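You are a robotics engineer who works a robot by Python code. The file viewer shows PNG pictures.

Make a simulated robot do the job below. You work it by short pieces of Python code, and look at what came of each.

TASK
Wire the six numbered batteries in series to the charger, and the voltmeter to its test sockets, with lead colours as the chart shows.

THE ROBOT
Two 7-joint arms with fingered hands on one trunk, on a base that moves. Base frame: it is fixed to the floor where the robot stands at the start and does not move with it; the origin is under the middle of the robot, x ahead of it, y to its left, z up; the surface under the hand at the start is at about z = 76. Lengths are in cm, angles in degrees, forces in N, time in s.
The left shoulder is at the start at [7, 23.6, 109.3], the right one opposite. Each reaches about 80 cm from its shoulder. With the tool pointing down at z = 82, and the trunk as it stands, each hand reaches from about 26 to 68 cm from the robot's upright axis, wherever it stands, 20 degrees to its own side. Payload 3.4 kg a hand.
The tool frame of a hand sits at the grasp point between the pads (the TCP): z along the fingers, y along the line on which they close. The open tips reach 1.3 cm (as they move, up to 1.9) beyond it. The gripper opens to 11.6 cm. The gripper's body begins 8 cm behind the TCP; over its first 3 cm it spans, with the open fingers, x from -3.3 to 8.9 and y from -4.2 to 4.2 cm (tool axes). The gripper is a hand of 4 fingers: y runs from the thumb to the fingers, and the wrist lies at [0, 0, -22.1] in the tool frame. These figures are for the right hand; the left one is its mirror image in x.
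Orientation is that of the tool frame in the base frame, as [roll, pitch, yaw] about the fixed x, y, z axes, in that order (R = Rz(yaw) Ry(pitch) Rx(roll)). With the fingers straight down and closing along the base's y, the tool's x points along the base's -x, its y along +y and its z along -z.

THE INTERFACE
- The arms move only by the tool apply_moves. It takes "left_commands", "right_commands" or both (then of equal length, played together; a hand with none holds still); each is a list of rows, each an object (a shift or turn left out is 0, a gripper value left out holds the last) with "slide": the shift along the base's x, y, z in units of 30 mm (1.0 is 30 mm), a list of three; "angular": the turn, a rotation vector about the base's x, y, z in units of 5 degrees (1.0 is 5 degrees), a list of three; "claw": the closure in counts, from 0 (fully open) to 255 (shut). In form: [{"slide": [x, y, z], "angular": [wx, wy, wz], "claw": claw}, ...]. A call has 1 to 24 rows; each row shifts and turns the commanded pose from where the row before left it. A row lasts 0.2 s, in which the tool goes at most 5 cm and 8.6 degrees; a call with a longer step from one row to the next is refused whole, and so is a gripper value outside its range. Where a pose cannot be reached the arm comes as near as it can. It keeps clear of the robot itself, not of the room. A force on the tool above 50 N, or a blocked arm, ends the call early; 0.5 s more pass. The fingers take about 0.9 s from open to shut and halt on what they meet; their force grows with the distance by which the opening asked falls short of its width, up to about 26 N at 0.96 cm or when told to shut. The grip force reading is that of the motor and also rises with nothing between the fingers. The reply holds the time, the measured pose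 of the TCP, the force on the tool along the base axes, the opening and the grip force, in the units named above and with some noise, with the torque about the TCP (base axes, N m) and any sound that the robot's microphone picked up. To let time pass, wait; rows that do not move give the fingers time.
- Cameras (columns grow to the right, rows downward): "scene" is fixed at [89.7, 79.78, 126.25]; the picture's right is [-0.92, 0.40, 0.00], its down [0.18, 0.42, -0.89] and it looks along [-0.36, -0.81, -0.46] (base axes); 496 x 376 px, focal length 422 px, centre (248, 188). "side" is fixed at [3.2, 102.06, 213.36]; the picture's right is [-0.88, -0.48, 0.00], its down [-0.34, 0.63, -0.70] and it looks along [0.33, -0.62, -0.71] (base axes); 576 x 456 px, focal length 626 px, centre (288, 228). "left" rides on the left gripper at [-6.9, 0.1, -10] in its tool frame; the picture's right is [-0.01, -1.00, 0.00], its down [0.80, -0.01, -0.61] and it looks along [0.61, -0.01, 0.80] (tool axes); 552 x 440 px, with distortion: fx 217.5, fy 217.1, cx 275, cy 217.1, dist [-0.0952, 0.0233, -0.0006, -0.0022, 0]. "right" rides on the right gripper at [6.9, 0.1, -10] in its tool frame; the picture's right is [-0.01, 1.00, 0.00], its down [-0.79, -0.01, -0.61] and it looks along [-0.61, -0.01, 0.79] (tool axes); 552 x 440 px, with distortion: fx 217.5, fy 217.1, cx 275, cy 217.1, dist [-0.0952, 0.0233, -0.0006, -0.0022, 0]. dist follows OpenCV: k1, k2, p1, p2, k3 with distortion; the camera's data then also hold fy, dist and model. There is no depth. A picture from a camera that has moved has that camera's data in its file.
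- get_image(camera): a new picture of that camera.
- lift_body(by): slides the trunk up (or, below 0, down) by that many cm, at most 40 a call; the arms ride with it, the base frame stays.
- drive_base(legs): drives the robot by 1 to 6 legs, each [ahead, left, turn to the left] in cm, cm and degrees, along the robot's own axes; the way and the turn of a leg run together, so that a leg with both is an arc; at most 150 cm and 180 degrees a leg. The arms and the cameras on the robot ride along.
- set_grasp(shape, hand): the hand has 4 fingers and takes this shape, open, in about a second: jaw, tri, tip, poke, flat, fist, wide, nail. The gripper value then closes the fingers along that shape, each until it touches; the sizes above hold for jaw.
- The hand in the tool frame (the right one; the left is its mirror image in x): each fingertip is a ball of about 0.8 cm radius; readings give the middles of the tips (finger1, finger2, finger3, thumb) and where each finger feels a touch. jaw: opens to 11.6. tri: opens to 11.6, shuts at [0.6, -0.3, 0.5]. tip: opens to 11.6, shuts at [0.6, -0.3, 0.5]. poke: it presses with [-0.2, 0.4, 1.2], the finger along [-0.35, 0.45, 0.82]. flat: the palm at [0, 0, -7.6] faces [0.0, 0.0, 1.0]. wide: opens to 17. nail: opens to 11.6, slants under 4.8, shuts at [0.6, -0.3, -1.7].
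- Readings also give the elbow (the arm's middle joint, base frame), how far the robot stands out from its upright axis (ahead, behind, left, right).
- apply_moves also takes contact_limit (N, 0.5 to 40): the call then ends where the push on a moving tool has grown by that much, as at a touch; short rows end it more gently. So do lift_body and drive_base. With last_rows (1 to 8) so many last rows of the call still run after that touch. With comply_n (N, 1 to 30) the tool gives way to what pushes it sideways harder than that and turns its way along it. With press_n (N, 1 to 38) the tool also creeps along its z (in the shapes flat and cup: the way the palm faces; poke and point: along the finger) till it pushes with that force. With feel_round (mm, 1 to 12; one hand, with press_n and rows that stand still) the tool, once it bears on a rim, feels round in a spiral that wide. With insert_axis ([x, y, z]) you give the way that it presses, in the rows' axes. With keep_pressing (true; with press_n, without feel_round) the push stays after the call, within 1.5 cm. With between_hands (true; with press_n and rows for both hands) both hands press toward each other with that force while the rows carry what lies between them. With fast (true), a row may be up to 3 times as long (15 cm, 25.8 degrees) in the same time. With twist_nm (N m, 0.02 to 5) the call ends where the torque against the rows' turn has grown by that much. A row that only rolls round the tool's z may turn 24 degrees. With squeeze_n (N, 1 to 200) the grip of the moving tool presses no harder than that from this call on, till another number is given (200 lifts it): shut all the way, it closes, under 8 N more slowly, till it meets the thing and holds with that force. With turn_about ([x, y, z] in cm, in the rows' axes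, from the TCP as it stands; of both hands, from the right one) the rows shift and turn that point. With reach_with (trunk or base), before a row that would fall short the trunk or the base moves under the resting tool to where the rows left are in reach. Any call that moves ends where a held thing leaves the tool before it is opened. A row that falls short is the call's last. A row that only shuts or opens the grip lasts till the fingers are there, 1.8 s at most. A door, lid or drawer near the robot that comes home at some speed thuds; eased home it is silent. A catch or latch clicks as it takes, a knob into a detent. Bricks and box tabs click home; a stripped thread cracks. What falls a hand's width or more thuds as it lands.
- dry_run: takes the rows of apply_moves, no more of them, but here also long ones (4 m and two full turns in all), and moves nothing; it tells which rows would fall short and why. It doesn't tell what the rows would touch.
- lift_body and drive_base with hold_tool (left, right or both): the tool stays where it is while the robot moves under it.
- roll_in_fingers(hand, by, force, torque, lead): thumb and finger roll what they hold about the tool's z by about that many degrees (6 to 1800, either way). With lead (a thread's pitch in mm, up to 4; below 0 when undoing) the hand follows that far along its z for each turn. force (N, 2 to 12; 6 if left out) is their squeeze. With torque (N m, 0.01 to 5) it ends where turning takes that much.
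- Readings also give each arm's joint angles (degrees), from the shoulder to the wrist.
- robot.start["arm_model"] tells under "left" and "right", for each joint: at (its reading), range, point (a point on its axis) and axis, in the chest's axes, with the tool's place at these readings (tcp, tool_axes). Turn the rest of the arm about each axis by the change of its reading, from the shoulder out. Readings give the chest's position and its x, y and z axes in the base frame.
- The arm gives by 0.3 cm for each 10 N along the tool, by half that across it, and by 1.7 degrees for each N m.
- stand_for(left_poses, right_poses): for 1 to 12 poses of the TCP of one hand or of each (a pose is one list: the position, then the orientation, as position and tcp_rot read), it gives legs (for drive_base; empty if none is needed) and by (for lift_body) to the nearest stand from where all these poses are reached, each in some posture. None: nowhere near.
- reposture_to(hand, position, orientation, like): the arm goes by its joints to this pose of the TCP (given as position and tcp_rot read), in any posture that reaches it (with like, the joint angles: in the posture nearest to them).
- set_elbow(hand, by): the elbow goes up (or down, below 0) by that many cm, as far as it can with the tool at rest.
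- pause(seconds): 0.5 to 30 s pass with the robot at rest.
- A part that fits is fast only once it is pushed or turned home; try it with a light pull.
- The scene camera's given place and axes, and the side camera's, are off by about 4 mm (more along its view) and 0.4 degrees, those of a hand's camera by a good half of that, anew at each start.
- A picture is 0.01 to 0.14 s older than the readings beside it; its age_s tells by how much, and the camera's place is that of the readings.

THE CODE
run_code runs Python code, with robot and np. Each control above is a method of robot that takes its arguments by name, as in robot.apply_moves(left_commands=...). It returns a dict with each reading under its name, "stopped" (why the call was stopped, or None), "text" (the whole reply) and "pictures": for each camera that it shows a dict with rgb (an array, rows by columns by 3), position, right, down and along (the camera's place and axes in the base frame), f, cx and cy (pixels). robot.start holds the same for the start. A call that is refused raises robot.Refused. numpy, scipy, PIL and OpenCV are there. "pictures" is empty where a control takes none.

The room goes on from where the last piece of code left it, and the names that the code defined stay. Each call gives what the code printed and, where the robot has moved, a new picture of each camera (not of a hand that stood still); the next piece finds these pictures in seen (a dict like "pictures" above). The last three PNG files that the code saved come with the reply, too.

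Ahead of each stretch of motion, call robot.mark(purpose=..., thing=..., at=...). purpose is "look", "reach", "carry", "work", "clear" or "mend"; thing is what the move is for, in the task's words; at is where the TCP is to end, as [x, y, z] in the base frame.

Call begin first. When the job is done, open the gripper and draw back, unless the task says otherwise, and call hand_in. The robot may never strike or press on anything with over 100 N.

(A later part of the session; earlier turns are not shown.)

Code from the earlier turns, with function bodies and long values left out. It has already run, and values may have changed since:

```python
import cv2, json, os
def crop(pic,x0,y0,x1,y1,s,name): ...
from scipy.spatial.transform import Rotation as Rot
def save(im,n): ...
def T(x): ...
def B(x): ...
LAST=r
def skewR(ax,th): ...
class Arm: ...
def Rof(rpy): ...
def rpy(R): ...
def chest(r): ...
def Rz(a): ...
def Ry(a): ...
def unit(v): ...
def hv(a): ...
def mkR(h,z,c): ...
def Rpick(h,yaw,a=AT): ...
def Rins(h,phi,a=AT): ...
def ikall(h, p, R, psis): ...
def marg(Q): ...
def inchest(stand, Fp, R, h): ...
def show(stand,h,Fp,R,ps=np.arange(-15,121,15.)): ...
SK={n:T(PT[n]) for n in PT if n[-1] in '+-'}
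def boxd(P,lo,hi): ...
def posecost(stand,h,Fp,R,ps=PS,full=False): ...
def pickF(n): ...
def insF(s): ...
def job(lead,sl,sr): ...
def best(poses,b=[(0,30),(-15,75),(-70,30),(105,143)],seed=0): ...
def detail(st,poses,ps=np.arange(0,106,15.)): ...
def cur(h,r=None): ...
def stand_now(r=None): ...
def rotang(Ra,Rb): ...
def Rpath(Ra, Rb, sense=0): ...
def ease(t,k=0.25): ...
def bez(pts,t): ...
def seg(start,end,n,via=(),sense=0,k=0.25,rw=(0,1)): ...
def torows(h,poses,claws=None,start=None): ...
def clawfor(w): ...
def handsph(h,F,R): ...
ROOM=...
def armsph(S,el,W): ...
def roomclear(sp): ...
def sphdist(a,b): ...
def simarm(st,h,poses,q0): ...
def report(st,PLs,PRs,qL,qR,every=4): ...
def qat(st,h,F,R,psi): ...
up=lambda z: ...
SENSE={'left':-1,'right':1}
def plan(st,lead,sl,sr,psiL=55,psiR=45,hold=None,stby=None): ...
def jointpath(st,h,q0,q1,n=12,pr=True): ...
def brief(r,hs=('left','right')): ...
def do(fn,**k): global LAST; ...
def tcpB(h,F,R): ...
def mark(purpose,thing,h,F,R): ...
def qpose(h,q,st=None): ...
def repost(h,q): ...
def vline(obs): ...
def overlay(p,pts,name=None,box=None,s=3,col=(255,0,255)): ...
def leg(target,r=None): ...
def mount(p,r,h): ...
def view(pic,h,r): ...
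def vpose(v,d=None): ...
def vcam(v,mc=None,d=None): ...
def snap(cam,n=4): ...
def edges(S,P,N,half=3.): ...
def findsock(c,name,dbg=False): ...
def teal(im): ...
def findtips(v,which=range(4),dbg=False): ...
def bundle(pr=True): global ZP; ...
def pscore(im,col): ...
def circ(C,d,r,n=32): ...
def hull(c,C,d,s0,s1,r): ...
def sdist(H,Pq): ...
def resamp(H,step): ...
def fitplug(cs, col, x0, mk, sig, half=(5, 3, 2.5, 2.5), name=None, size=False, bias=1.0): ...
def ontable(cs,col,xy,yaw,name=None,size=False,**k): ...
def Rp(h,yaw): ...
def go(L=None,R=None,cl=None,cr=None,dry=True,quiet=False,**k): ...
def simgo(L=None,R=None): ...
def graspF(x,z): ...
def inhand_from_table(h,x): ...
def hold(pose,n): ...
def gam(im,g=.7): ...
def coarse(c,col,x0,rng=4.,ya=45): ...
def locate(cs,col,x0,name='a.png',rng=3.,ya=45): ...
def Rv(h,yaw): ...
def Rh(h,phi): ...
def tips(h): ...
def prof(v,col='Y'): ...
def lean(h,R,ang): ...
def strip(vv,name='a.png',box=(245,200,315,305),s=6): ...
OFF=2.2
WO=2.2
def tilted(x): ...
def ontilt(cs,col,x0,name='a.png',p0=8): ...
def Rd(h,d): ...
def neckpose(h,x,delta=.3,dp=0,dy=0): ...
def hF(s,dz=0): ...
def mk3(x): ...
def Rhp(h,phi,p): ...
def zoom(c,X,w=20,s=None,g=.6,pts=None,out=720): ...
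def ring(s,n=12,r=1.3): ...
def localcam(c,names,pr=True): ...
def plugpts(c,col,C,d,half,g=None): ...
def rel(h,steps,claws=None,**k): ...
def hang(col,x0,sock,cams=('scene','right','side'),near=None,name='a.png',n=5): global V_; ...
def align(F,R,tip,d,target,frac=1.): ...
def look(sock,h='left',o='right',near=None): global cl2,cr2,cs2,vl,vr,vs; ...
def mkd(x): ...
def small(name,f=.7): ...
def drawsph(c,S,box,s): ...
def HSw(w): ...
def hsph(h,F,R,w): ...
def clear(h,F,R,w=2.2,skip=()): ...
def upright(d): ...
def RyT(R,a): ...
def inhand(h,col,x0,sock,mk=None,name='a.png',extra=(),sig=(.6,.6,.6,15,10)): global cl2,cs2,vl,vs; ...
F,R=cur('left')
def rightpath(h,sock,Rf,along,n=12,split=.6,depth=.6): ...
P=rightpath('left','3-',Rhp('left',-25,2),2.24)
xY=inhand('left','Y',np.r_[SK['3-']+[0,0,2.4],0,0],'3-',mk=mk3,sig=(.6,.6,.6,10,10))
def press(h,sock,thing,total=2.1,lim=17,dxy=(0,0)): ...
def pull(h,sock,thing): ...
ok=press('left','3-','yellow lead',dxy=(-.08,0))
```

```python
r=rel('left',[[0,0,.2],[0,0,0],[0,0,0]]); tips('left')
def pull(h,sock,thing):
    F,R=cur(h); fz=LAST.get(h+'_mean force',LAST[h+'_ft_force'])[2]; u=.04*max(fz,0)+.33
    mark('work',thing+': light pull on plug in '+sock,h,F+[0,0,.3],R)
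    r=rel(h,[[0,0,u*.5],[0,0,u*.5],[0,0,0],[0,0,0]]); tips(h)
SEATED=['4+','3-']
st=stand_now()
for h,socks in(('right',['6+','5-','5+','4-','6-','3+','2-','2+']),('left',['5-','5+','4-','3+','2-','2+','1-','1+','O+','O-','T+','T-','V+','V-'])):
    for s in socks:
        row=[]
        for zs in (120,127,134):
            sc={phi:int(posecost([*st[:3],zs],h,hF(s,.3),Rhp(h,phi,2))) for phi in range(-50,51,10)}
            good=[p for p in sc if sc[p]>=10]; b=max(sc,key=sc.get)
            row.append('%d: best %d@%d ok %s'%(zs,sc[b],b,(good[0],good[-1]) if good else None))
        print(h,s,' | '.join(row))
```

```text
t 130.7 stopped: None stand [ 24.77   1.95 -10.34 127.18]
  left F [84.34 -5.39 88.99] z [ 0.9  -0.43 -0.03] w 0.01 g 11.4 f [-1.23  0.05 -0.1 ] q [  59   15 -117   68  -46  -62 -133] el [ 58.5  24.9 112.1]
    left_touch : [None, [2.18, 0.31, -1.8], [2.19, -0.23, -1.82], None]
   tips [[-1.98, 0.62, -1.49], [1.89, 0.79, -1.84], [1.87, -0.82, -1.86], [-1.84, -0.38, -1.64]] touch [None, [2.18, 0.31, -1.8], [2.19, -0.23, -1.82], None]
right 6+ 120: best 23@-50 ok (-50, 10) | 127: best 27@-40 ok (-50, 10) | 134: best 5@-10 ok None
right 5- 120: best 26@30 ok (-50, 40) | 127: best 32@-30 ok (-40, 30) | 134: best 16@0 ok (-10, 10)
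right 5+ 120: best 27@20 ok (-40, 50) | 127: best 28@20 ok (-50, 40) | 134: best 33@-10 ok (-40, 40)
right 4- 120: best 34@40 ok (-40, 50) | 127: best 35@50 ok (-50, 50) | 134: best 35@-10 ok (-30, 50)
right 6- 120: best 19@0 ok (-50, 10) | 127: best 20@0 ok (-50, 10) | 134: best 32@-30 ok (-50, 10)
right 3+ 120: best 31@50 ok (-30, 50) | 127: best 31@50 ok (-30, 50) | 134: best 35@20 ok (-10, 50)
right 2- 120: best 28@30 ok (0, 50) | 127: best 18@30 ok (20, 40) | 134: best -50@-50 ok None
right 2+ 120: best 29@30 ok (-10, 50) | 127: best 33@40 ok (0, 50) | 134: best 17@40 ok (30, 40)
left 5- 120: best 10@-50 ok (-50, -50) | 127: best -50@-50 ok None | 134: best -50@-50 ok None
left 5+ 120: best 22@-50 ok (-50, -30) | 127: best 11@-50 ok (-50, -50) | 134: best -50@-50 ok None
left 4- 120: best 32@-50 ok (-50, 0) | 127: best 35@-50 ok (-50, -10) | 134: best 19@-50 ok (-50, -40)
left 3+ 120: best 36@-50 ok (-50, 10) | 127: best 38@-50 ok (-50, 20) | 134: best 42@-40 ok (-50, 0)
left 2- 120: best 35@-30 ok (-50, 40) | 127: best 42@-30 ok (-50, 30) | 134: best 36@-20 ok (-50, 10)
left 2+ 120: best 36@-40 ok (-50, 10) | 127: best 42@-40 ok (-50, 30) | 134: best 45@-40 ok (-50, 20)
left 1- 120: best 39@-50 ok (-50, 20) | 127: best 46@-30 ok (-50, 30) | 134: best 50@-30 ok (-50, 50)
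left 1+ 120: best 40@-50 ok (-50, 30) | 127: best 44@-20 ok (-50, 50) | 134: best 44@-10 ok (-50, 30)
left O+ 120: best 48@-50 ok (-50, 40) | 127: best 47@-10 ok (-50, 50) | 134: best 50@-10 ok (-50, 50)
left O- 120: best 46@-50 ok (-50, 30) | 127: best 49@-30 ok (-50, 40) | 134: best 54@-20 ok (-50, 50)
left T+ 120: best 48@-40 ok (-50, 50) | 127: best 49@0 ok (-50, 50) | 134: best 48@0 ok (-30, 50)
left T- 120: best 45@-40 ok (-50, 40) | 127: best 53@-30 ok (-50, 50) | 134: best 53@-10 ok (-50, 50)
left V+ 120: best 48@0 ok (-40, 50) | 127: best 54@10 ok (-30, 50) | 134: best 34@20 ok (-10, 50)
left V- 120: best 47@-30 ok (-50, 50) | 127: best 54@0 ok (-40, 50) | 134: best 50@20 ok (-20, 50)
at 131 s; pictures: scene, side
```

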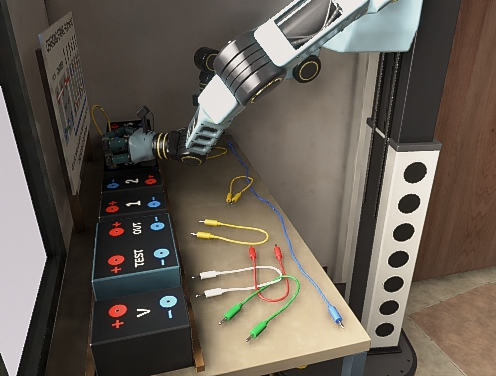

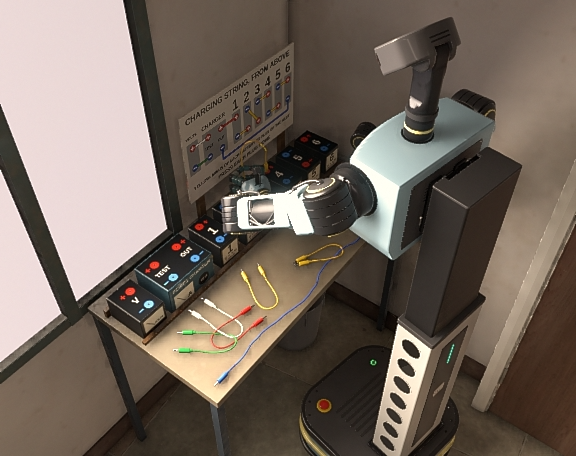

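```python
r=rel('left',[[0,0,.22],[0,0,0],[0,0,0]]); tips('left')
look('3-')
vs=snap('scene',10); vd=snap('side',10); vr=snap('right',6)
crop(gam(vs['pic']['rgb']),170,190,360,360,7,'a.png'); crop(gam(vd['pic']['rgb']),160,235,360,400,7,'c.png')
```

```text
t 131.7 stopped: None stand [ 24.88   1.92 -10.34 127.15]
  left F [84.41 -5.27 89.14] z [ 0.9  -0.43 -0.03] w 0.01 g 25.8 f [-1.31 -0.29 -3.48] q [  59   16 -117   68  -46  -62 -134] el [ 58.6  24.7 112.4]
    left_touch : [None, [2.28, 0.31, -1.89], [2.31, -0.28, -1.93], None]
   tips [[-1.98, 0.62, -1.49], [1.88, 0.71, -1.95], [1.87, -0.82, -1.86], [-1.85, -0.28, -1.81]] touch [None, [2.28, 0.31, -1.89], [2.31, -0.28, -1.93], None]
  local shifts [[1.32, 0.31]]
  local shifts [[-0.62, -0.14]]
at 132 s; pictures: scene, side, b.png, a.png, c.png
```

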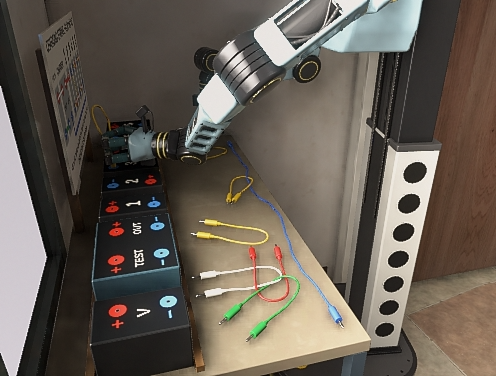

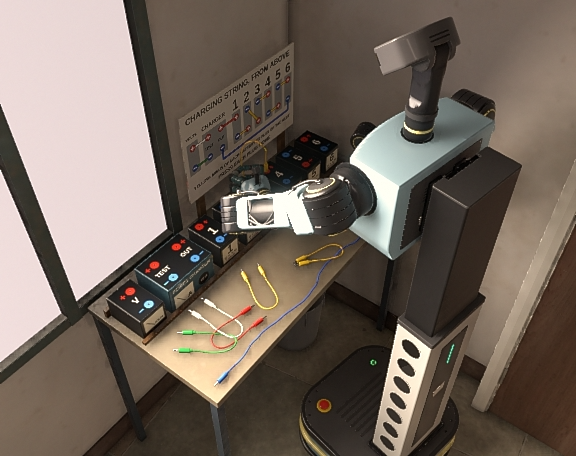

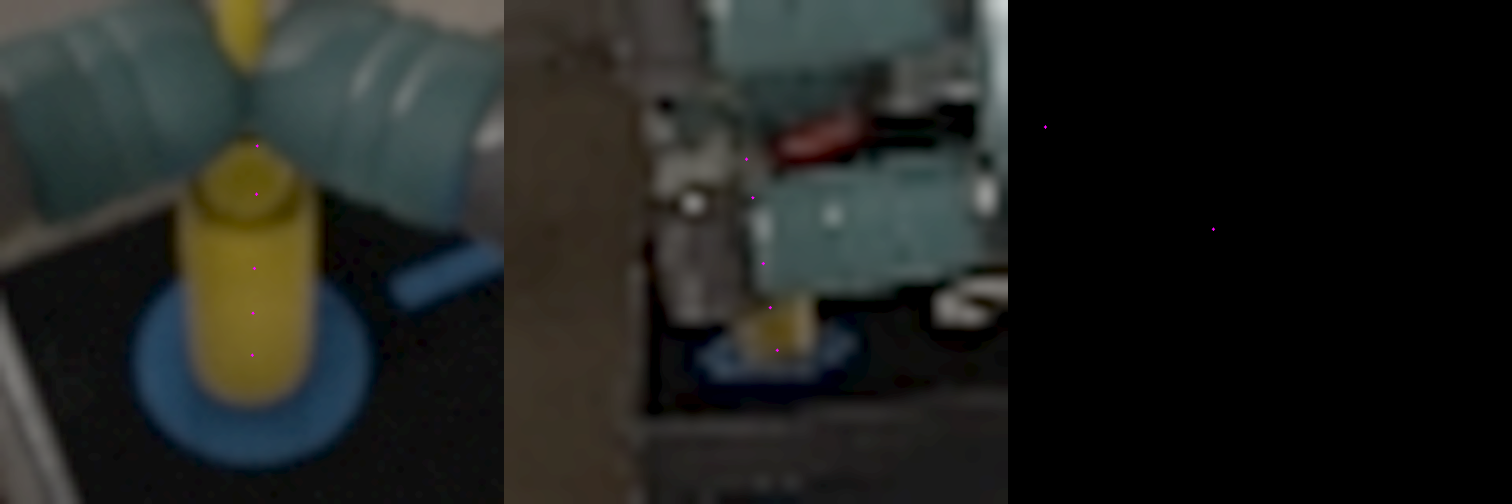

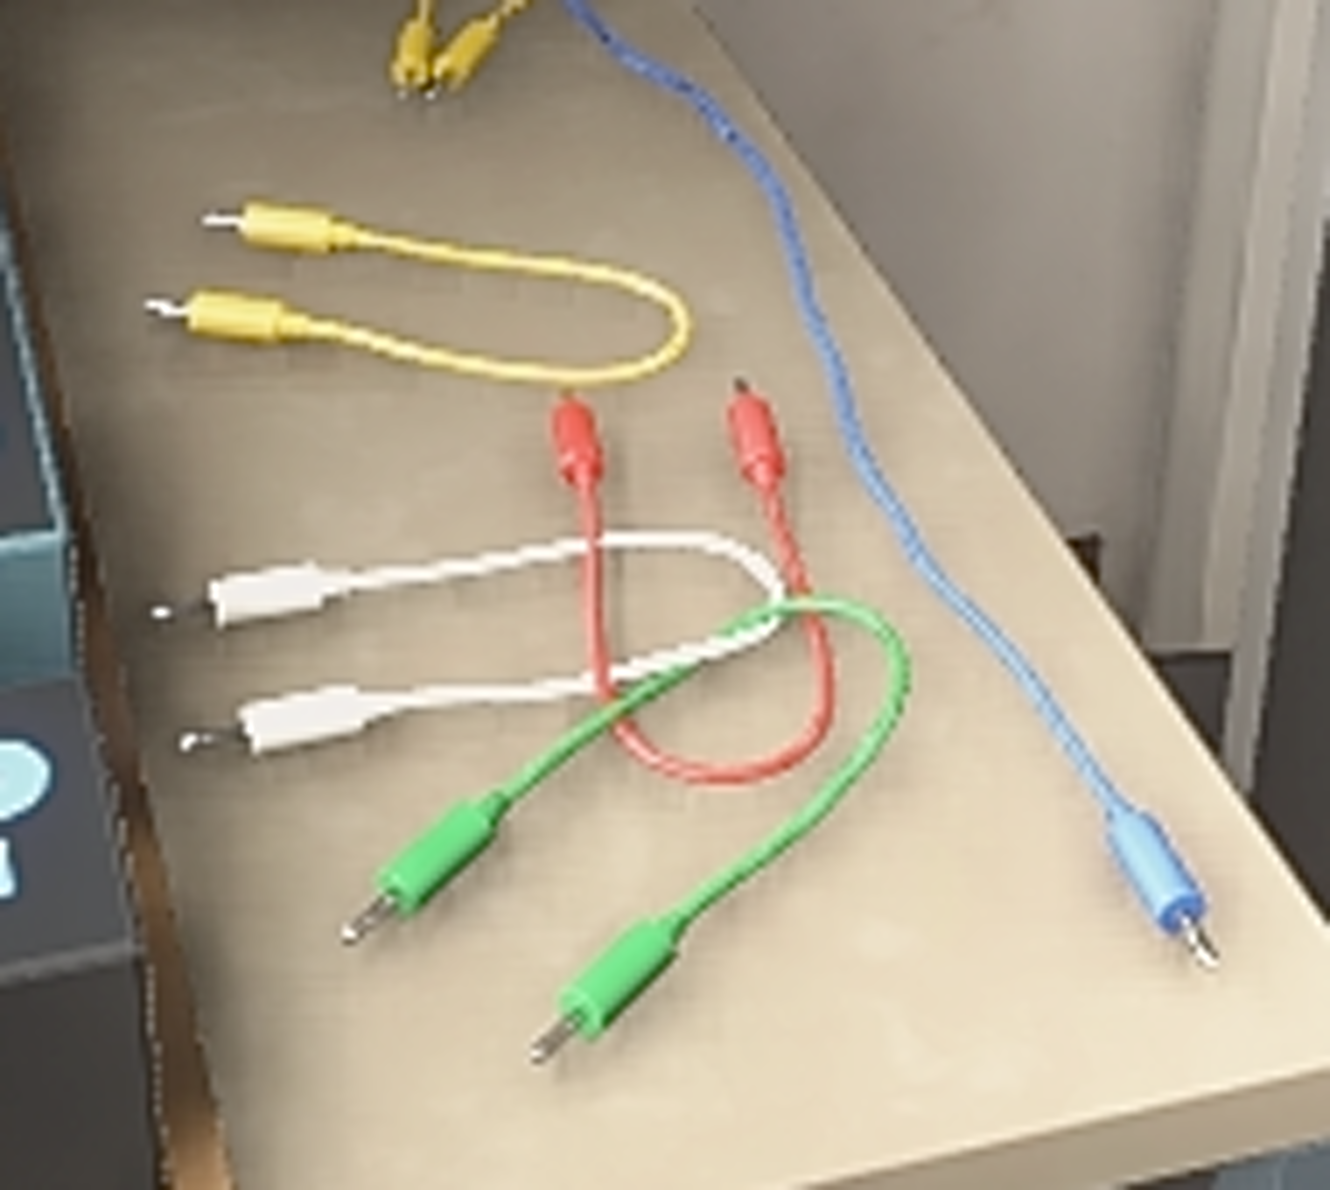

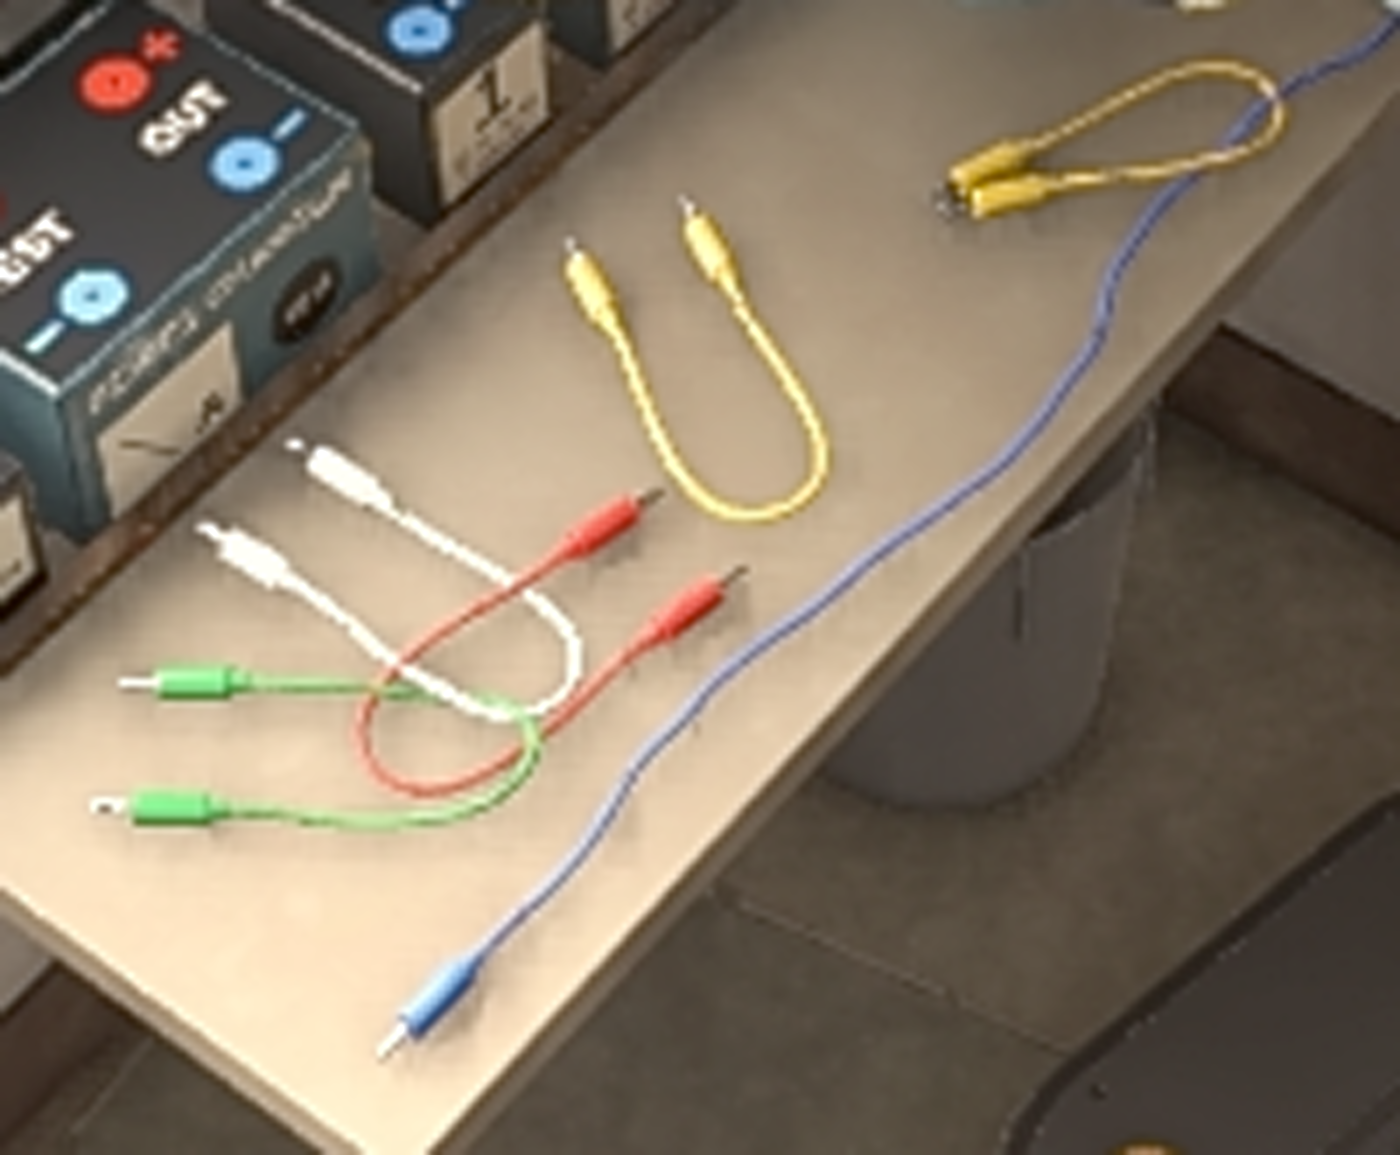

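```python
cr_=vcam(vr); cs_=vcam(vs)
save(cv2.resize(gam(vr['pic']['rgb'][100:350,80:400]),None,fx=4,fy=4,interpolation=cv2.INTER_CUBIC),'c.png')
x5=locate([cr_,cs_],'Y',[68.3,-34,5],'a.png',rng=1.); small('a.png')
x5b=locate([cr_,cs_],'Y',[68.8,-39.2,5],'b.png',rng=1.); small('b.png')
print(x5,x5b)
```

```text
fit [ 68.01 -34.23   3.59] bias -0.27 n [56, 0] rms 0.13 
fit [ 68.27 -39.4    2.78] bias -0.29 n [54, 0] rms 0.12 
[ 68.01 -34.23   3.59] [ 68.27 -39.4    2.78]
at 132 s; pictures: c.png, a.png, b.png
```

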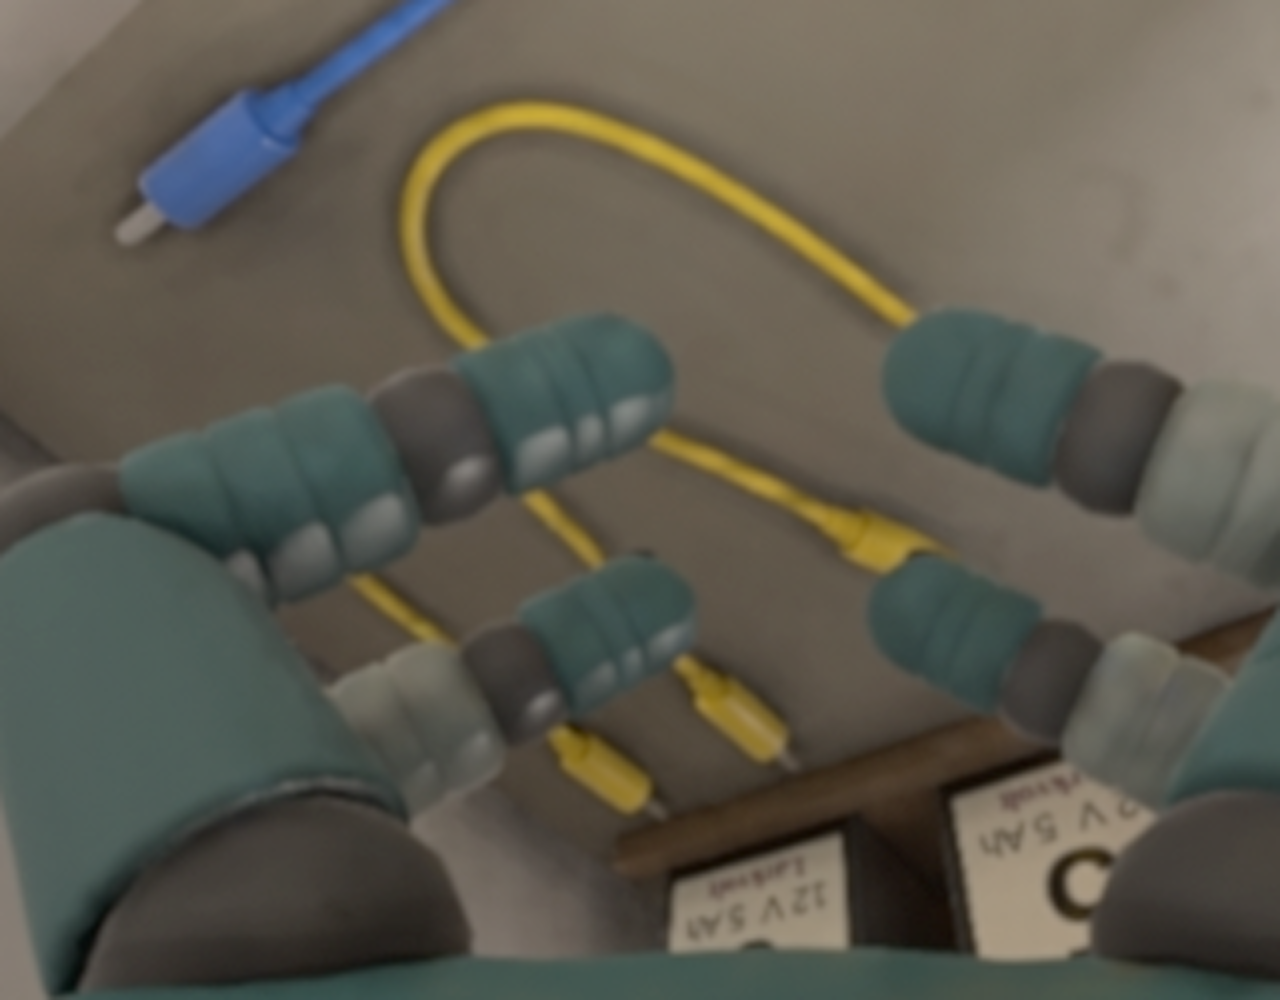

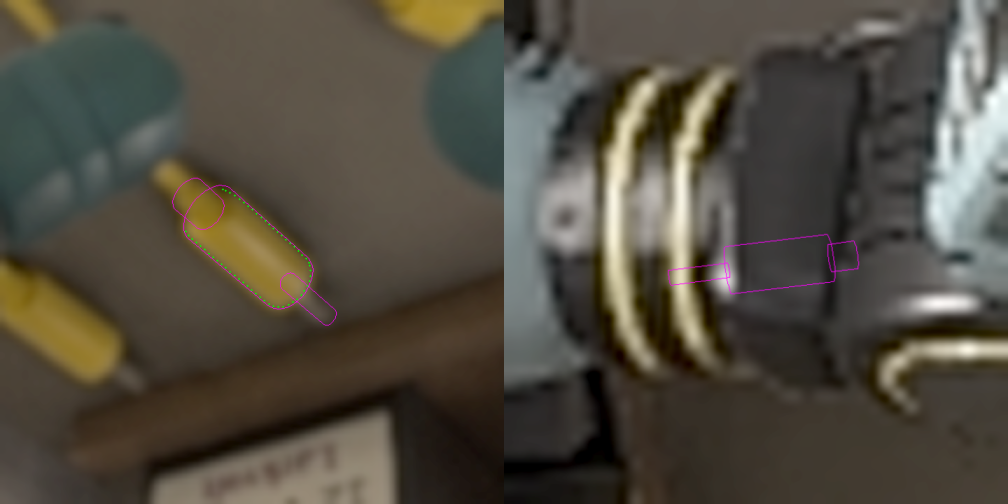

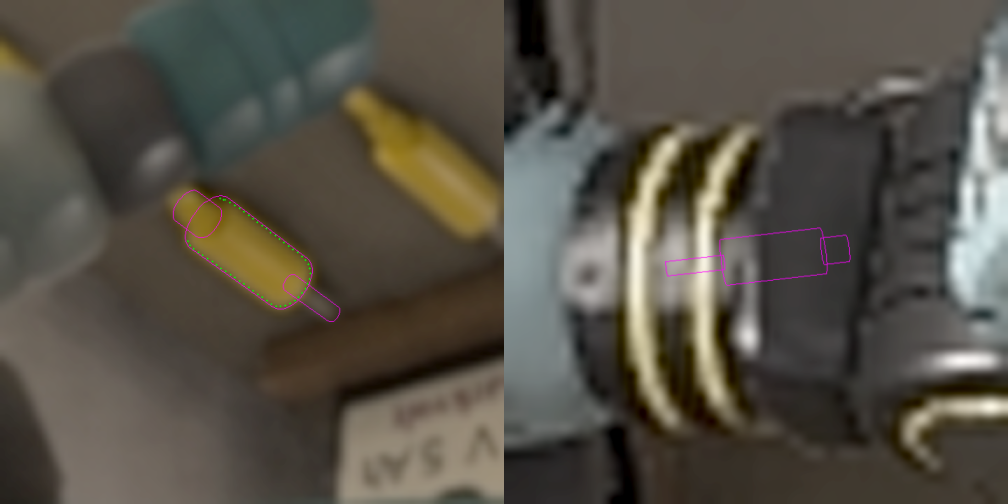

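```python
print(SENSE,OFF,WO)
def simseq(st,h,segs,q0,w=1.0):
    q=np.array(q0,float)
    for name,P,*zs in segs:
        s=np.array(st,float)
        if zs: s[3]=zs[0]
        o=simarm(s,h,P,q)
        if any(x is None for x in o): print('  ',name,'OUT OF REACH'); return
        ca=[roomclear(x['arm']) for x in o]; ch=[clear(h,*p,w) for p in P]; hk={k for c in ch for k in c}
        print('  ',name,'q',np.round(o[-1]['q']).astype(int),'psi %d..%d'%(min(x['psi'] for x in o),max(x['psi'] for x in o)),'m %d j %d'%(min(x['m'] for x in o),max(x['jump'] for x in o)),'arm',{k:round(float(min(c[k] for c in ca)),1) for k in ROOM if min(c[k] for c in ca)<6},'hand',{k:min(c.get(k,9) for c in ch) for k in hk})
        q=o[-1]['q']
    return q
st=stand_now(); h='right'
Rg=Rv(h,x5[2]); Fg=graspF(x5,77.2)
for zs in (127,132,137):
  for phi in (0,-15):
    print(zs,phi)
    A=(Fg+[0,0,2.5],Rg); L=(Fg+[0,0,4],Rg); Hh=(np.array([68,-27,102.]),Rhp(h,phi,12)); Hg=(np.array([82.5,-31.5,101.]),Rhp(h,phi,12))
    I1=(hF('5-',.3),Rhp(h,phi,2)); I2=(hF('6+',.3),Rhp(h,phi,2))
    simseq(st,h,[('reach',seg(cur(h),A,8)+[(Fg,Rg)],zs),('flip',seg(L,Hh,24,via=[Fg+[0,1,16]],sense=-SENSE[h]),zs),('hang',seg(Hh,Hg,8),zs),('5-',seg(Hg,I1,8),127),('6+',seg(I1,I2,6),127)],LAST[h+'_joint angles'])
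```

```text
{'left': -1, 'right': 1} 2.2 2.2
127 0
   reach q [ 14  26 -22  78  29 -83 -90] psi 26..34 m 13 j 7 arm {'wall': 2.9} hand {'table': 0.4}
   flip q [  35   72  -76  132  -36  -51 -168] psi 35..86 m 3 j 9 arm {'wall': -7.0} hand {'wall': 1.9}
   hang q [  57   56  -84   99  -28  -35 -165] psi 87..87 m 4 j 5 arm {'wall': -7.0} hand {}
   5- q [  43   31  -84   67  -71  -43 -131] psi 84..87 m 8 j 7 arm {'wall': -7.0} hand {'boxes': 0.9}
   6+ q [  46   39  -87   59  -83  -40 -110] psi 84..90 m 41 j 5 arm {'wall': -1.7} hand {'wall': 2.9, 'boxes': 0.9}
127 -15
   reach q [ 14  26 -22  78  29 -83 -90] psi 26..34 m 13 j 7 arm {'wall': 2.9} hand {'table': 0.4}
   flip q [  51   62  -93  132  -30  -77 -168] psi 35..89 m 3 j 9 arm {'wall': -7.0} hand {}
   hang q [  63   49  -92   99  -20  -57 -165] psi 90..91 m 5 j 5 arm {'wall': -7.0} hand {}
   5- q [  49   24  -96   65  -48  -61 -141] psi 91..92 m 7 j 6 arm {'wall': -5.6} hand {'4+': 3.0, 'boxes': 0.9}
   6+ q [  51   34  -97   62  -54  -53 -130] psi 92..96 m 31 j 2 arm {'wall': -0.2} hand {'boxes': 0.9}
132 0
   reach q [ 17  23 -25  65  28 -74 -93] psi 27..35 m 22 j 9 arm {'wall': 3.9} hand {'table': 0.4}
   flip q [  17   65  -62  124  -46  -47 -167] psi 35..79 m 4 j 10 arm {'wall': -7.0} hand {'wall': 1.9}
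   hang q [  40   50  -69   91  -38  -30 -165] psi 77..80 m 5 j 6 arm {'wall': -7.0} hand {}
   5- q [  41   31  -81   67  -73  -42 -132] psi 81..84 m 5 j 12 arm {'wall': -7.0} hand {'boxes': 0.9}
   6+ q [  45   39  -86   59  -84  -39 -111] psi 81..89 m 41 j 5 arm {'wall': -1.7} hand {'wall': 2.9, 'boxes': 0.9}
132 -15
   reach q [ 17  23 -25  65  28 -74 -93] psi 27..35 m 22 j 9 arm {'wall': 3.9} hand {'table': 0.4}
   flip q [  35   58  -83  123  -39  -72 -167] psi 35..83 m 4 j 10 arm {'wall': -7.0} hand {}
   hang q [  50   45  -82   92  -29  -53 -164] psi 84..84 m 6 j 5 arm {'wall': -7.0} hand {}
   5- q [  46   25  -91   65  -51  -60 -143] psi 88..88 m 5 j 8 arm {'wall': -5.5} hand {'4+': 3.0, 'boxes': 0.9}
   6+ q [  48   34  -92   62  -56  -52 -131] psi 88..92 m 30 j 2 arm {'wall': -0.2} hand {'boxes': 0.9}
137 0
   reach q [ 22  17 -25  47  26 -63 -98] psi 26..32 m 31 j 20 arm {'wall': 5.8} hand {'table': 0.4}
   flip q [   1   55  -48  114  -57  -39 -166] psi 33..68 m 5 j 15 arm {'wall': -5.4} hand {'wall': 1.9}
   hang q [  26   40  -53   81  -53  -21 -164] psi 63..68 m 5 j 6 arm {'wall': -5.3} hand {}
   5- q [  39   31  -77   67  -75  -40 -133] psi 78..82 m 2 j 24 arm {'wall': -7.0} hand {'boxes': 0.9}
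   6+ q [  43   38  -82   59  -87  -38 -111] psi 78..86 m 40 j 5 arm {'wall': -1.5} hand {'wall': 2.9, 'boxes': 0.9}
137 -15
   reach q [ 22  17 -25  47  26 -63 -98] psi 26..32 m 31 j 20 arm {'wall': 5.8} hand {'table': 0.4}
   flip q [  17   52  -68  114  -49  -64 -167] psi 33..73 m 4 j 15 arm {'wall': -4.9} hand {}
   hang q [  35   38  -67   82  -42  -45 -165] psi 71..74 m 5 j 5 arm {'wall': -4.9} hand {}
   5- q [  44   25  -88   65  -53  -59 -144] psi 85..85 m 2 j 20 arm {'wall': -5.4} hand {'4+': 3.0, 'boxes': 0.9}
   6+ q [  46   34  -88   62  -58  -51 -132] psi 85..89 m 28 j 2 arm {'wall': -0.1} hand {'boxes': 0.9}
at 132 s; pictures: none, as the robot has not moved
```

```python
def table(h,F,R,zs,ps=(0,15,30,45,60,75),s=None):
    s=np.array(st if s is None else s,float); s[3]=zs; ps=np.array(ps,float)
    sc,q,el,W=posecost(s,h,F,R,ps,True)
    if q is None: print('  none'); return
    for i,p in enumerate(ps): print('   psi %3d sc %4d q'%(p,sc[i]),np.round(q[i]).astype(int),'el',np.round(el[i]).astype(int))
for name,F_,R_,zs in (('5- home',hF('5-',.3),Rhp(h,0,2),127),('6+ home',hF('6+',.3),Rhp(h,0,2),127),('hang 127',[82.5,-31.5,101],Rhp(h,0,12),127),('hang 137',[82.5,-31.5,101],Rhp(h,0,12),137),('hang 137 p0',[82.5,-31.5,101],Rhp(h,0,0),137),('hang 142',[82.5,-31.5,101],Rhp(h,0,12),142),('flipend 137',[70,-28,102],Rhp(h,0,12),137),('flipend 142',[70,-28,102],Rhp(h,0,0),142)):
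    print(name); table(h,F_,R_,zs)
```

```text
5- home
   psi   0 sc    7 q [ 10  -2  -3  67 148 -13 -60] el [ 35 -23 101]
   psi  15 sc    1 q [  12    6  -16   67 -163  -11  -98] el [ 35 -26 101]
   psi  30 sc   11 q [  15   14  -28   67 -124  -16 -124] el [ 36 -29 102]
   psi  45 sc   18 q [  20   21  -42   67 -103  -23 -133] el [ 37 -32 103]
   psi  60 sc   13 q [  28   27  -57   67  -88  -31 -135] el [ 38 -35 105]
   psi  75 sc    7 q [  37   30  -74   67  -77  -39 -133] el [ 40 -36 107]
6+ home
   psi   0 sc   16 q [ 16   5   6  59 127 -22 -37] el [ 37 -27 102]
   psi  15 sc    7 q [ 16  13  -7  59 156 -17 -53] el [ 36 -30 102]
   psi  30 sc   -3 q [  18   20  -21   59 -168  -17  -77] el [ 36 -33 103]
   psi  45 sc   11 q [  22   27  -35   59 -136  -20  -97] el [ 37 -35 105]
   psi  60 sc    2 q [  28   33  -51   59 -113  -26 -107] el [ 38 -38 107]
   psi  75 sc   -3 q [  36   37  -69   59  -97  -33 -110] el [ 39 -39 109]
hang 127
   psi   0 sc   24 q [  9   2   3  99  26 -32  67] el [ 34 -25 100]
   psi  15 sc   23 q [  9  14  -6  99  19 -28  87] el [ 33 -30 101]
   psi  30 sc  -20 q [ 12  26 -16  99   8 -26 110] el [ 33 -35 103]
   psi  45 sc  -20 q [ 17  37 -28  99  -4 -25 135] el [ 33 -39 106]
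   psi  60 sc  -20 q [ 26  46 -44  99 -16 -27 159] el [ 35 -42 110]
   psi  75 sc  -26 q [  41   53  -64   99  -24  -31 -179] el [ 36 -45 114]
hang 137
   psi   0 sc   12 q [  8   2   2  81  50 -17  40] el [ 33 -25 110]
   psi  15 sc    5 q [  8  12  -9  81  34 -11  69] el [ 33 -29 111]
   psi  30 sc  -20 q [ 11  22 -20  81 -10  -9 125] el [ 33 -33 112]
   psi  45 sc  -20 q [ 16  31 -34  81 -43 -13 171] el [ 34 -37 114]
   psi  60 sc   -5 q [  24   39  -49   81  -52  -20 -167] el [ 35 -40 117]
   psi  75 sc  -13 q [  36   44  -68   81  -53  -27 -154] el [ 37 -42 120]
hang 137 p0
   psi   0 sc   10 q [  7   2   3  74 124 -16 -34] el [ 33 -25 110]
   psi  15 sc   -2 q [  8  11  -9  74 166 -11 -64] el [ 33 -28 111]
   psi  30 sc    7 q [  11   20  -22   74 -141  -13 -105] el [ 33 -32 112]
   psi  45 sc   11 q [  16   29  -35   74 -112  -20 -123] el [ 34 -35 114]
   psi  60 sc    0 q [  23   35  -51   74  -95  -28 -128] el [ 35 -38 116]
   psi  75 sc   -7 q [  33   40  -69   74  -83  -37 -128] el [ 38 -40 119]
hang 142
   psi   0 sc    7 q [ 10   2   2  69  86 -13   3] el [ 35 -25 116]
   psi  15 sc    0 q [ 10  11 -10  69 102  -5  -1] el [ 34 -28 116]
   psi  30 sc   -1 q [  13   19  -23   69 -108   -4 -138] el [ 34 -32 117]
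   psi  45 sc    6 q [  18   27  -37   69  -87  -12 -146] el [ 35 -35 119]
   psi  60 sc    3 q [  25   33  -52   69  -78  -20 -142] el [ 37 -37 121]
   psi  75 sc   -4 q [  35   38  -70   69  -71  -27 -137] el [ 38 -39 123]
flipend 137
   psi   0 sc   12 q [-20   0   2 111  43 -18  46] el [ 21 -22 110]
   psi  15 sc    6 q [-19  13  -6 111  13 -12  88] el [ 20 -27 111]
   psi  30 sc  -20 q [-17  26 -14 111 -30 -14 141] el [ 21 -33 112]
   psi  45 sc  -20 q [-12  38 -25 111 -49 -22 171] el [ 22 -38 115]
   psi  60 sc  -14 q [  -3   49  -39  111  -55  -31 -173] el [ 25 -42 118]
   psi  75 sc  -26 q [  14   58  -59  111  -55  -41 -161] el [ 29 -45 121]
flipend 142
   psi   0 sc   15 q [-17   0   2  91 143 -20 -53] el [ 22 -22 115]
   psi  15 sc  -13 q [ -17   12   -8   91 -178  -17  -84] el [ 21 -27 115]
   psi  30 sc   16 q [ -14   22  -19   91 -139  -21 -113] el [ 22 -31 116]
   psi  45 sc   11 q [  -9   33  -31   91 -115  -29 -127] el [ 24 -36 118]
   psi  60 sc   -3 q [   0   41  -47   91  -99  -39 -132] el [ 26 -39 120]
   psi  75 sc  -13 q [  13   48  -66   91  -88  -49 -133] el [ 30 -42 122]
at 132 s; pictures: none, as the robot has not moved
```

```python
for zs in (122,127,132):
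  for phi in (0,10):
    print(zs,phi)
    A=(Fg+[0,0,2.5],Rg); L=(Fg+[0,0,4],Rg); Hh=(np.array([72,-30,102.]),Rhp(h,phi,14)); Hg=(np.array([82.5,-30,101.]),Rhp(h,phi,14))
    I1=(hF('6+',.3),Rhp(h,0,3)); I2=(hF('5-',.3),Rhp(h,10,3))
    simseq(st,h,[('reach',seg(cur(h),A,8)+[(Fg,Rg)],zs),('flip',seg(L,Hh,24,via=[Fg+[0,1,16]],sense=SENSE[h]),zs),('hang',seg(Hh,Hg,8),zs),('6+',seg(Hg,I1,12),min(zs,127)),('5-',seg(I1,I2,8),min(zs,127))],LAST[h+'_joint angles'])
```

```text
122 0
   reach q [ 15  30 -21  87  32 -91 -87] psi 28..36 m 5 j 8 arm {'wall': 1.3} hand {'table': 0.4}
   flip q [ -4 -17  12 130  23 -55  54] psi -21..36 m 5 j 9 arm {'wall': 1.0} hand {}
   hang q [ 14 -16  12 106  18 -48  55] psi -20..-20 m 6 j 4 arm {} hand {}
   6+ q [ 13   2  10  74  89 -20  -1] psi -20..2 m 7 j 15 arm {} hand {'wall': 2.9, 'boxes': 1.1}
   5- q [ 10  -3   4  78  84 -23   1] psi -5..-5 m 19 j 1 arm {} hand {'boxes': 1.1}
122 10
   reach q [ 15  30 -21  87  32 -91 -87] psi 28..36 m 5 j 8 arm {'wall': 1.3} hand {'table': 0.4}
   flip q [  1 -17  20 127  36 -66  43] psi -24..36 m 5 j 8 arm {'wall': 1.0} hand {}
   hang q [ 18 -15  19 103  31 -57  42] psi -24..-24 m 5 j 4 arm {} hand {}
   6+ q [ 17 -11  27  74  75 -32  -5] psi -26..-24 m 7 j 6 arm {} hand {'wall': 2.9, 'boxes': 1.1}
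   5- q [ 13 -17  20  78  72 -35  -4] psi -26..-26 m 6 j 1 arm {} hand {'boxes': 1.1}
127 0
   reach q [ 14  26 -22  78  29 -83 -90] psi 26..34 m 13 j 7 arm {'wall': 2.9} hand {'table': 0.4}
   flip q [ -9 -17  13 124  30 -47  47] psi -21..34 m 5 j 9 arm {'wall': 2.6} hand {}
   hang q [ 11 -15  13 100  24 -40  49] psi -20..-20 m 6 j 4 arm {} hand {}
   6+ q [ 18  -5  22  60 100 -29 -25] psi -20..0 m 7 j 18 arm {} hand {'wall': 2.9, 'boxes': 1.1}
   5- q [ 14 -11  16  65  93 -32 -22] psi -19..-19 m 12 j 1 arm {} hand {'boxes': 1.1}
127 10
   reach q [ 14  26 -22  78  29 -83 -90] psi 26..34 m 13 j 7 arm {'wall': 2.9} hand {'table': 0.4}
   flip q [ -4 -17  20 121  42 -59  35] psi -23..34 m 5 j 8 arm {'wall': 2.5} hand {}
   hang q [ 15 -14  19  97  37 -51  35] psi -23..-23 m 6 j 4 arm {} hand {}
   6+ q [ 20 -10  31  60  89 -34 -24] psi -30..-23 m 8 j 9 arm {} hand {'wall': 2.9, 'boxes': 1.1}
   5- q [ 16 -16  25  65  84 -37 -22] psi -30..-30 m 6 j 1 arm {} hand {'boxes': 1.1}
132 0
   reach q [ 17  23 -25  65  28 -74 -93] psi 27..35 m 22 j 9 arm {'wall': 3.9} hand {'table': 0.4}
   flip q [-11 -17  15 116  38 -40  37] psi -21..35 m 5 j 11 arm {'wall': 3.4} hand {}
   hang q [ 10 -15  15  93  33 -34  39] psi -21..-21 m 5 j 4 arm {} hand {}
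   6+ q [ 18  -6  23  60  98 -30 -25] psi -23..-7 m 5 j 14 arm {} hand {'wall': 2.9, 'boxes': 1.1}
   5- q [ 14 -12  18  65  91 -33 -22] psi -21..-21 m 11 j 1 arm {} hand {'boxes': 1.1}
132 10
   reach q [ 17  23 -25  65  28 -74 -93] psi 27..35 m 22 j 9 arm {'wall': 3.9} hand {'table': 0.4}
   flip q [ -6 -17  21 114  49 -53  26] psi -23..35 m 5 j 10 arm {'wall': 3.4} hand {}
   hang q [ 13 -13  20  90  45 -45  26] psi -23..-23 m 6 j 4 arm {} hand {}
   6+ q [ 20 -10  31  60  89 -34 -24] psi -30..-24 m 8 j 9 arm {} hand {'wall': 2.9, 'boxes': 1.1}
   5- q [ 16 -16  25  65  84 -37 -22] psi -30..-30 m 6 j 1 arm {} hand {'boxes': 1.1}
at 132 s; pictures: none, as the robot has not moved
```

```python
F,R=cur('left')
x1=locate([cs_,vcam(vd)],'Y',[67,16.7,-26],None,rng=1.)
RL=Rv('left',x1[2]); FL=graspF(x1,84.)
B0=(F-7*R[:,2]+[0,1,2.0],R)
PL=hold((F,R),2)+seg((F,R),B0,6,k=.3)
PL2=seg(B0,(FL,RL),24,via=[B0[0]+[-9,6,6],FL+[0,-3,9]],sense=SENSE['left'],k=.1)
A=(Fg+[0,0,2.6],Rg); PR=seg(cur('right'),A,8,via=[Fg+[-3,1.5,6]],k=.5)
simseq(st,'left',[('off',PL),('flip',PL2)],LAST['left_joint angles'],2.4)
simgo(L=PL+PL2,R=PR)
mark('clear','yellow lead: let go of plug in 3-','left',*B0)
go(L=PL,R=PR,cl=clawfor(2.2),cr=clawfor(2.2))
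vr=snap('right',6); vs=snap('scene',6); cr_=vcam(vr)
x5=locate([cr_],'Y',x5,'a.png',rng=.6); small('a.png'); print(graspF(x5,77.2),cur('right')[0])
```

```text
fit [ 66.6   16.78 -26.64] bias 0.43 n [31, 19] rms 0.33 
   off q [  62   27 -121   92  -46  -72 -140] psi 111..111 m 26 j 5 arm {} hand {'3-': 0.9, 'boxes': 1.4}
   flip q [ 58  61 -98 115  58 -65 -44] psi 94..110 m 11 j 6 arm {} hand {}
L q [ 58  61 -98 115  58 -65 -44] psi 111..94 margin 11 jump 6 el [ 53  44 118] arm {} hand {'boxes': 2.9}
R q [ 14  28 -21  83  31 -87 -89] psi 26..35 margin 13 jump 9 el [ 34 -36 104] arm {'wall': 2.6} hand {'table': 3.0}
   between arms 20.3
t 134.7 stopped: None stand [ 24.72   2.01 -10.34 127.28]
  left F [77.83 -1.29 91.36] z [ 0.9  -0.43 -0.03] w 2.18 g 0.0 f [0.2  0.03 0.  ] q [  60   28 -118   92  -47  -72 -142] el [ 58.4  30.8 113.4]
  right F [ 65.81 -34.3   79.55] z [ 0. -0. -1.] w 2.26 g 0.0 f [0.44 1.18 0.5 ] q [ 14  28 -22  83  31 -87 -88] el [ 33.6 -35.7 104. ]
fit [ 68.02 -34.17   3.38] bias -0.41 n [92] rms 0.21 
[ 65.82 -34.3   77.2 ] [ 65.81 -34.3   79.55]
at 135 s; pictures: scene, right, left, side, a.png
```

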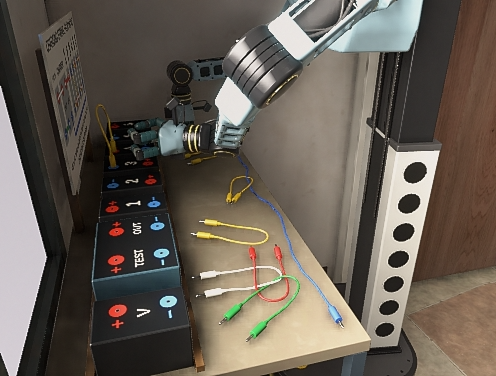

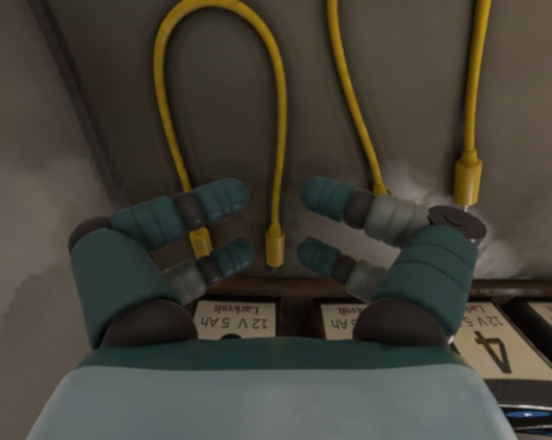

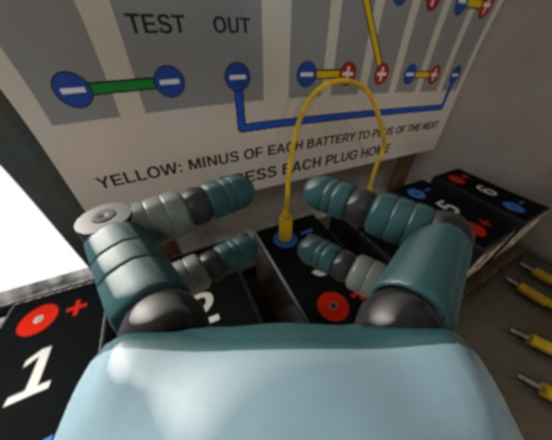

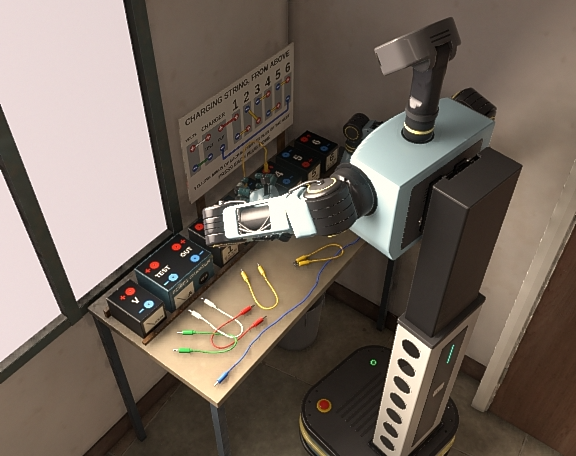

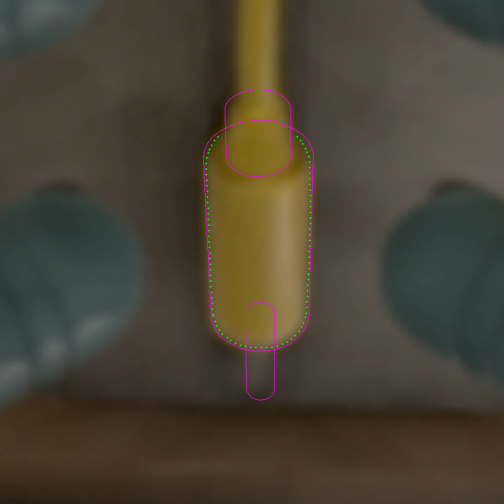

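```python
def pick(h,x,thing,lift=5):
    Rg=Rv(h,x[2]); Fg=graspF(x,77.2)
    mark('reach',thing,h,Fg,Rg)
    P=seg(cur(h),(Fg,Rg),max(3,int(np.linalg.norm(cur(h)[0]-Fg)/1.0)),k=.5)
    go(**{h[0].upper():P},quiet=True)
    r=do('apply_moves',**{h+'_commands':[{},{},{},{'claw':255},{'claw':255}]},press_n=3,squeeze_n=200); brief(r,[h]); tips(h)
    if lift:
        F,R=cur(h); mark('carry',thing,h,F+[0,0,.7*lift],R)
        rel(h,[[0,0,.7]]*lift); tips(h)
pick('right',x5,'yellow lead for 5-/6+')
vr=snap('right',4); crop(gam(vr['pic']['rgb']),130,40,420,330,3,'a.png')
```

```text
t 138.1 stopped: None stand [ 24.64   2.08 -10.34 127.2 ]
  right F [ 65.85 -34.06  77.03] z [-0. -0. -1.] w 0.01 g 22.1 f [ 0.15 -0.15  1.48] q [ 15  26 -24  77  30 -83 -89] el [ 33.9 -35.  103.7]
    right_touch : [None, [-2.23, 0.28, -1.29], [-2.2, -0.21, -1.29], None]
   tips [[1.85, 0.6, -1.5], [-1.82, 0.54, -1.84], [-1.87, -0.6, -1.91], [1.89, -0.42, -1.53]] touch [None, [-2.23, 0.28, -1.29], [-2.2, -0.21, -1.29], None]
t 139.8 stopped: None stand [ 24.85   2.08 -10.34 127.18]
  right F [ 65.76 -34.08  80.4 ] z [-0. -0. -1.] w 0.01 g 11.5 f [-0.58 -0.19  0.1 ] q [ 14  29 -22  85  32 -88 -87] el [ 33.3 -35.9 104.1]
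    right_touch : [None, [-2.17, 0.27, -1.24], [-2.26, -0.19, -1.24], None]
   tips [[1.91, 0.72, -1.57], [-1.88, 0.59, -1.88], [-1.99, -0.58, -1.77], [1.89, -0.42, -1.53]] touch [None, [-2.17, 0.27, -1.24], [-2.26, -0.19, -1.24], None]
at 140 s; pictures: scene, right, side, a.png
```

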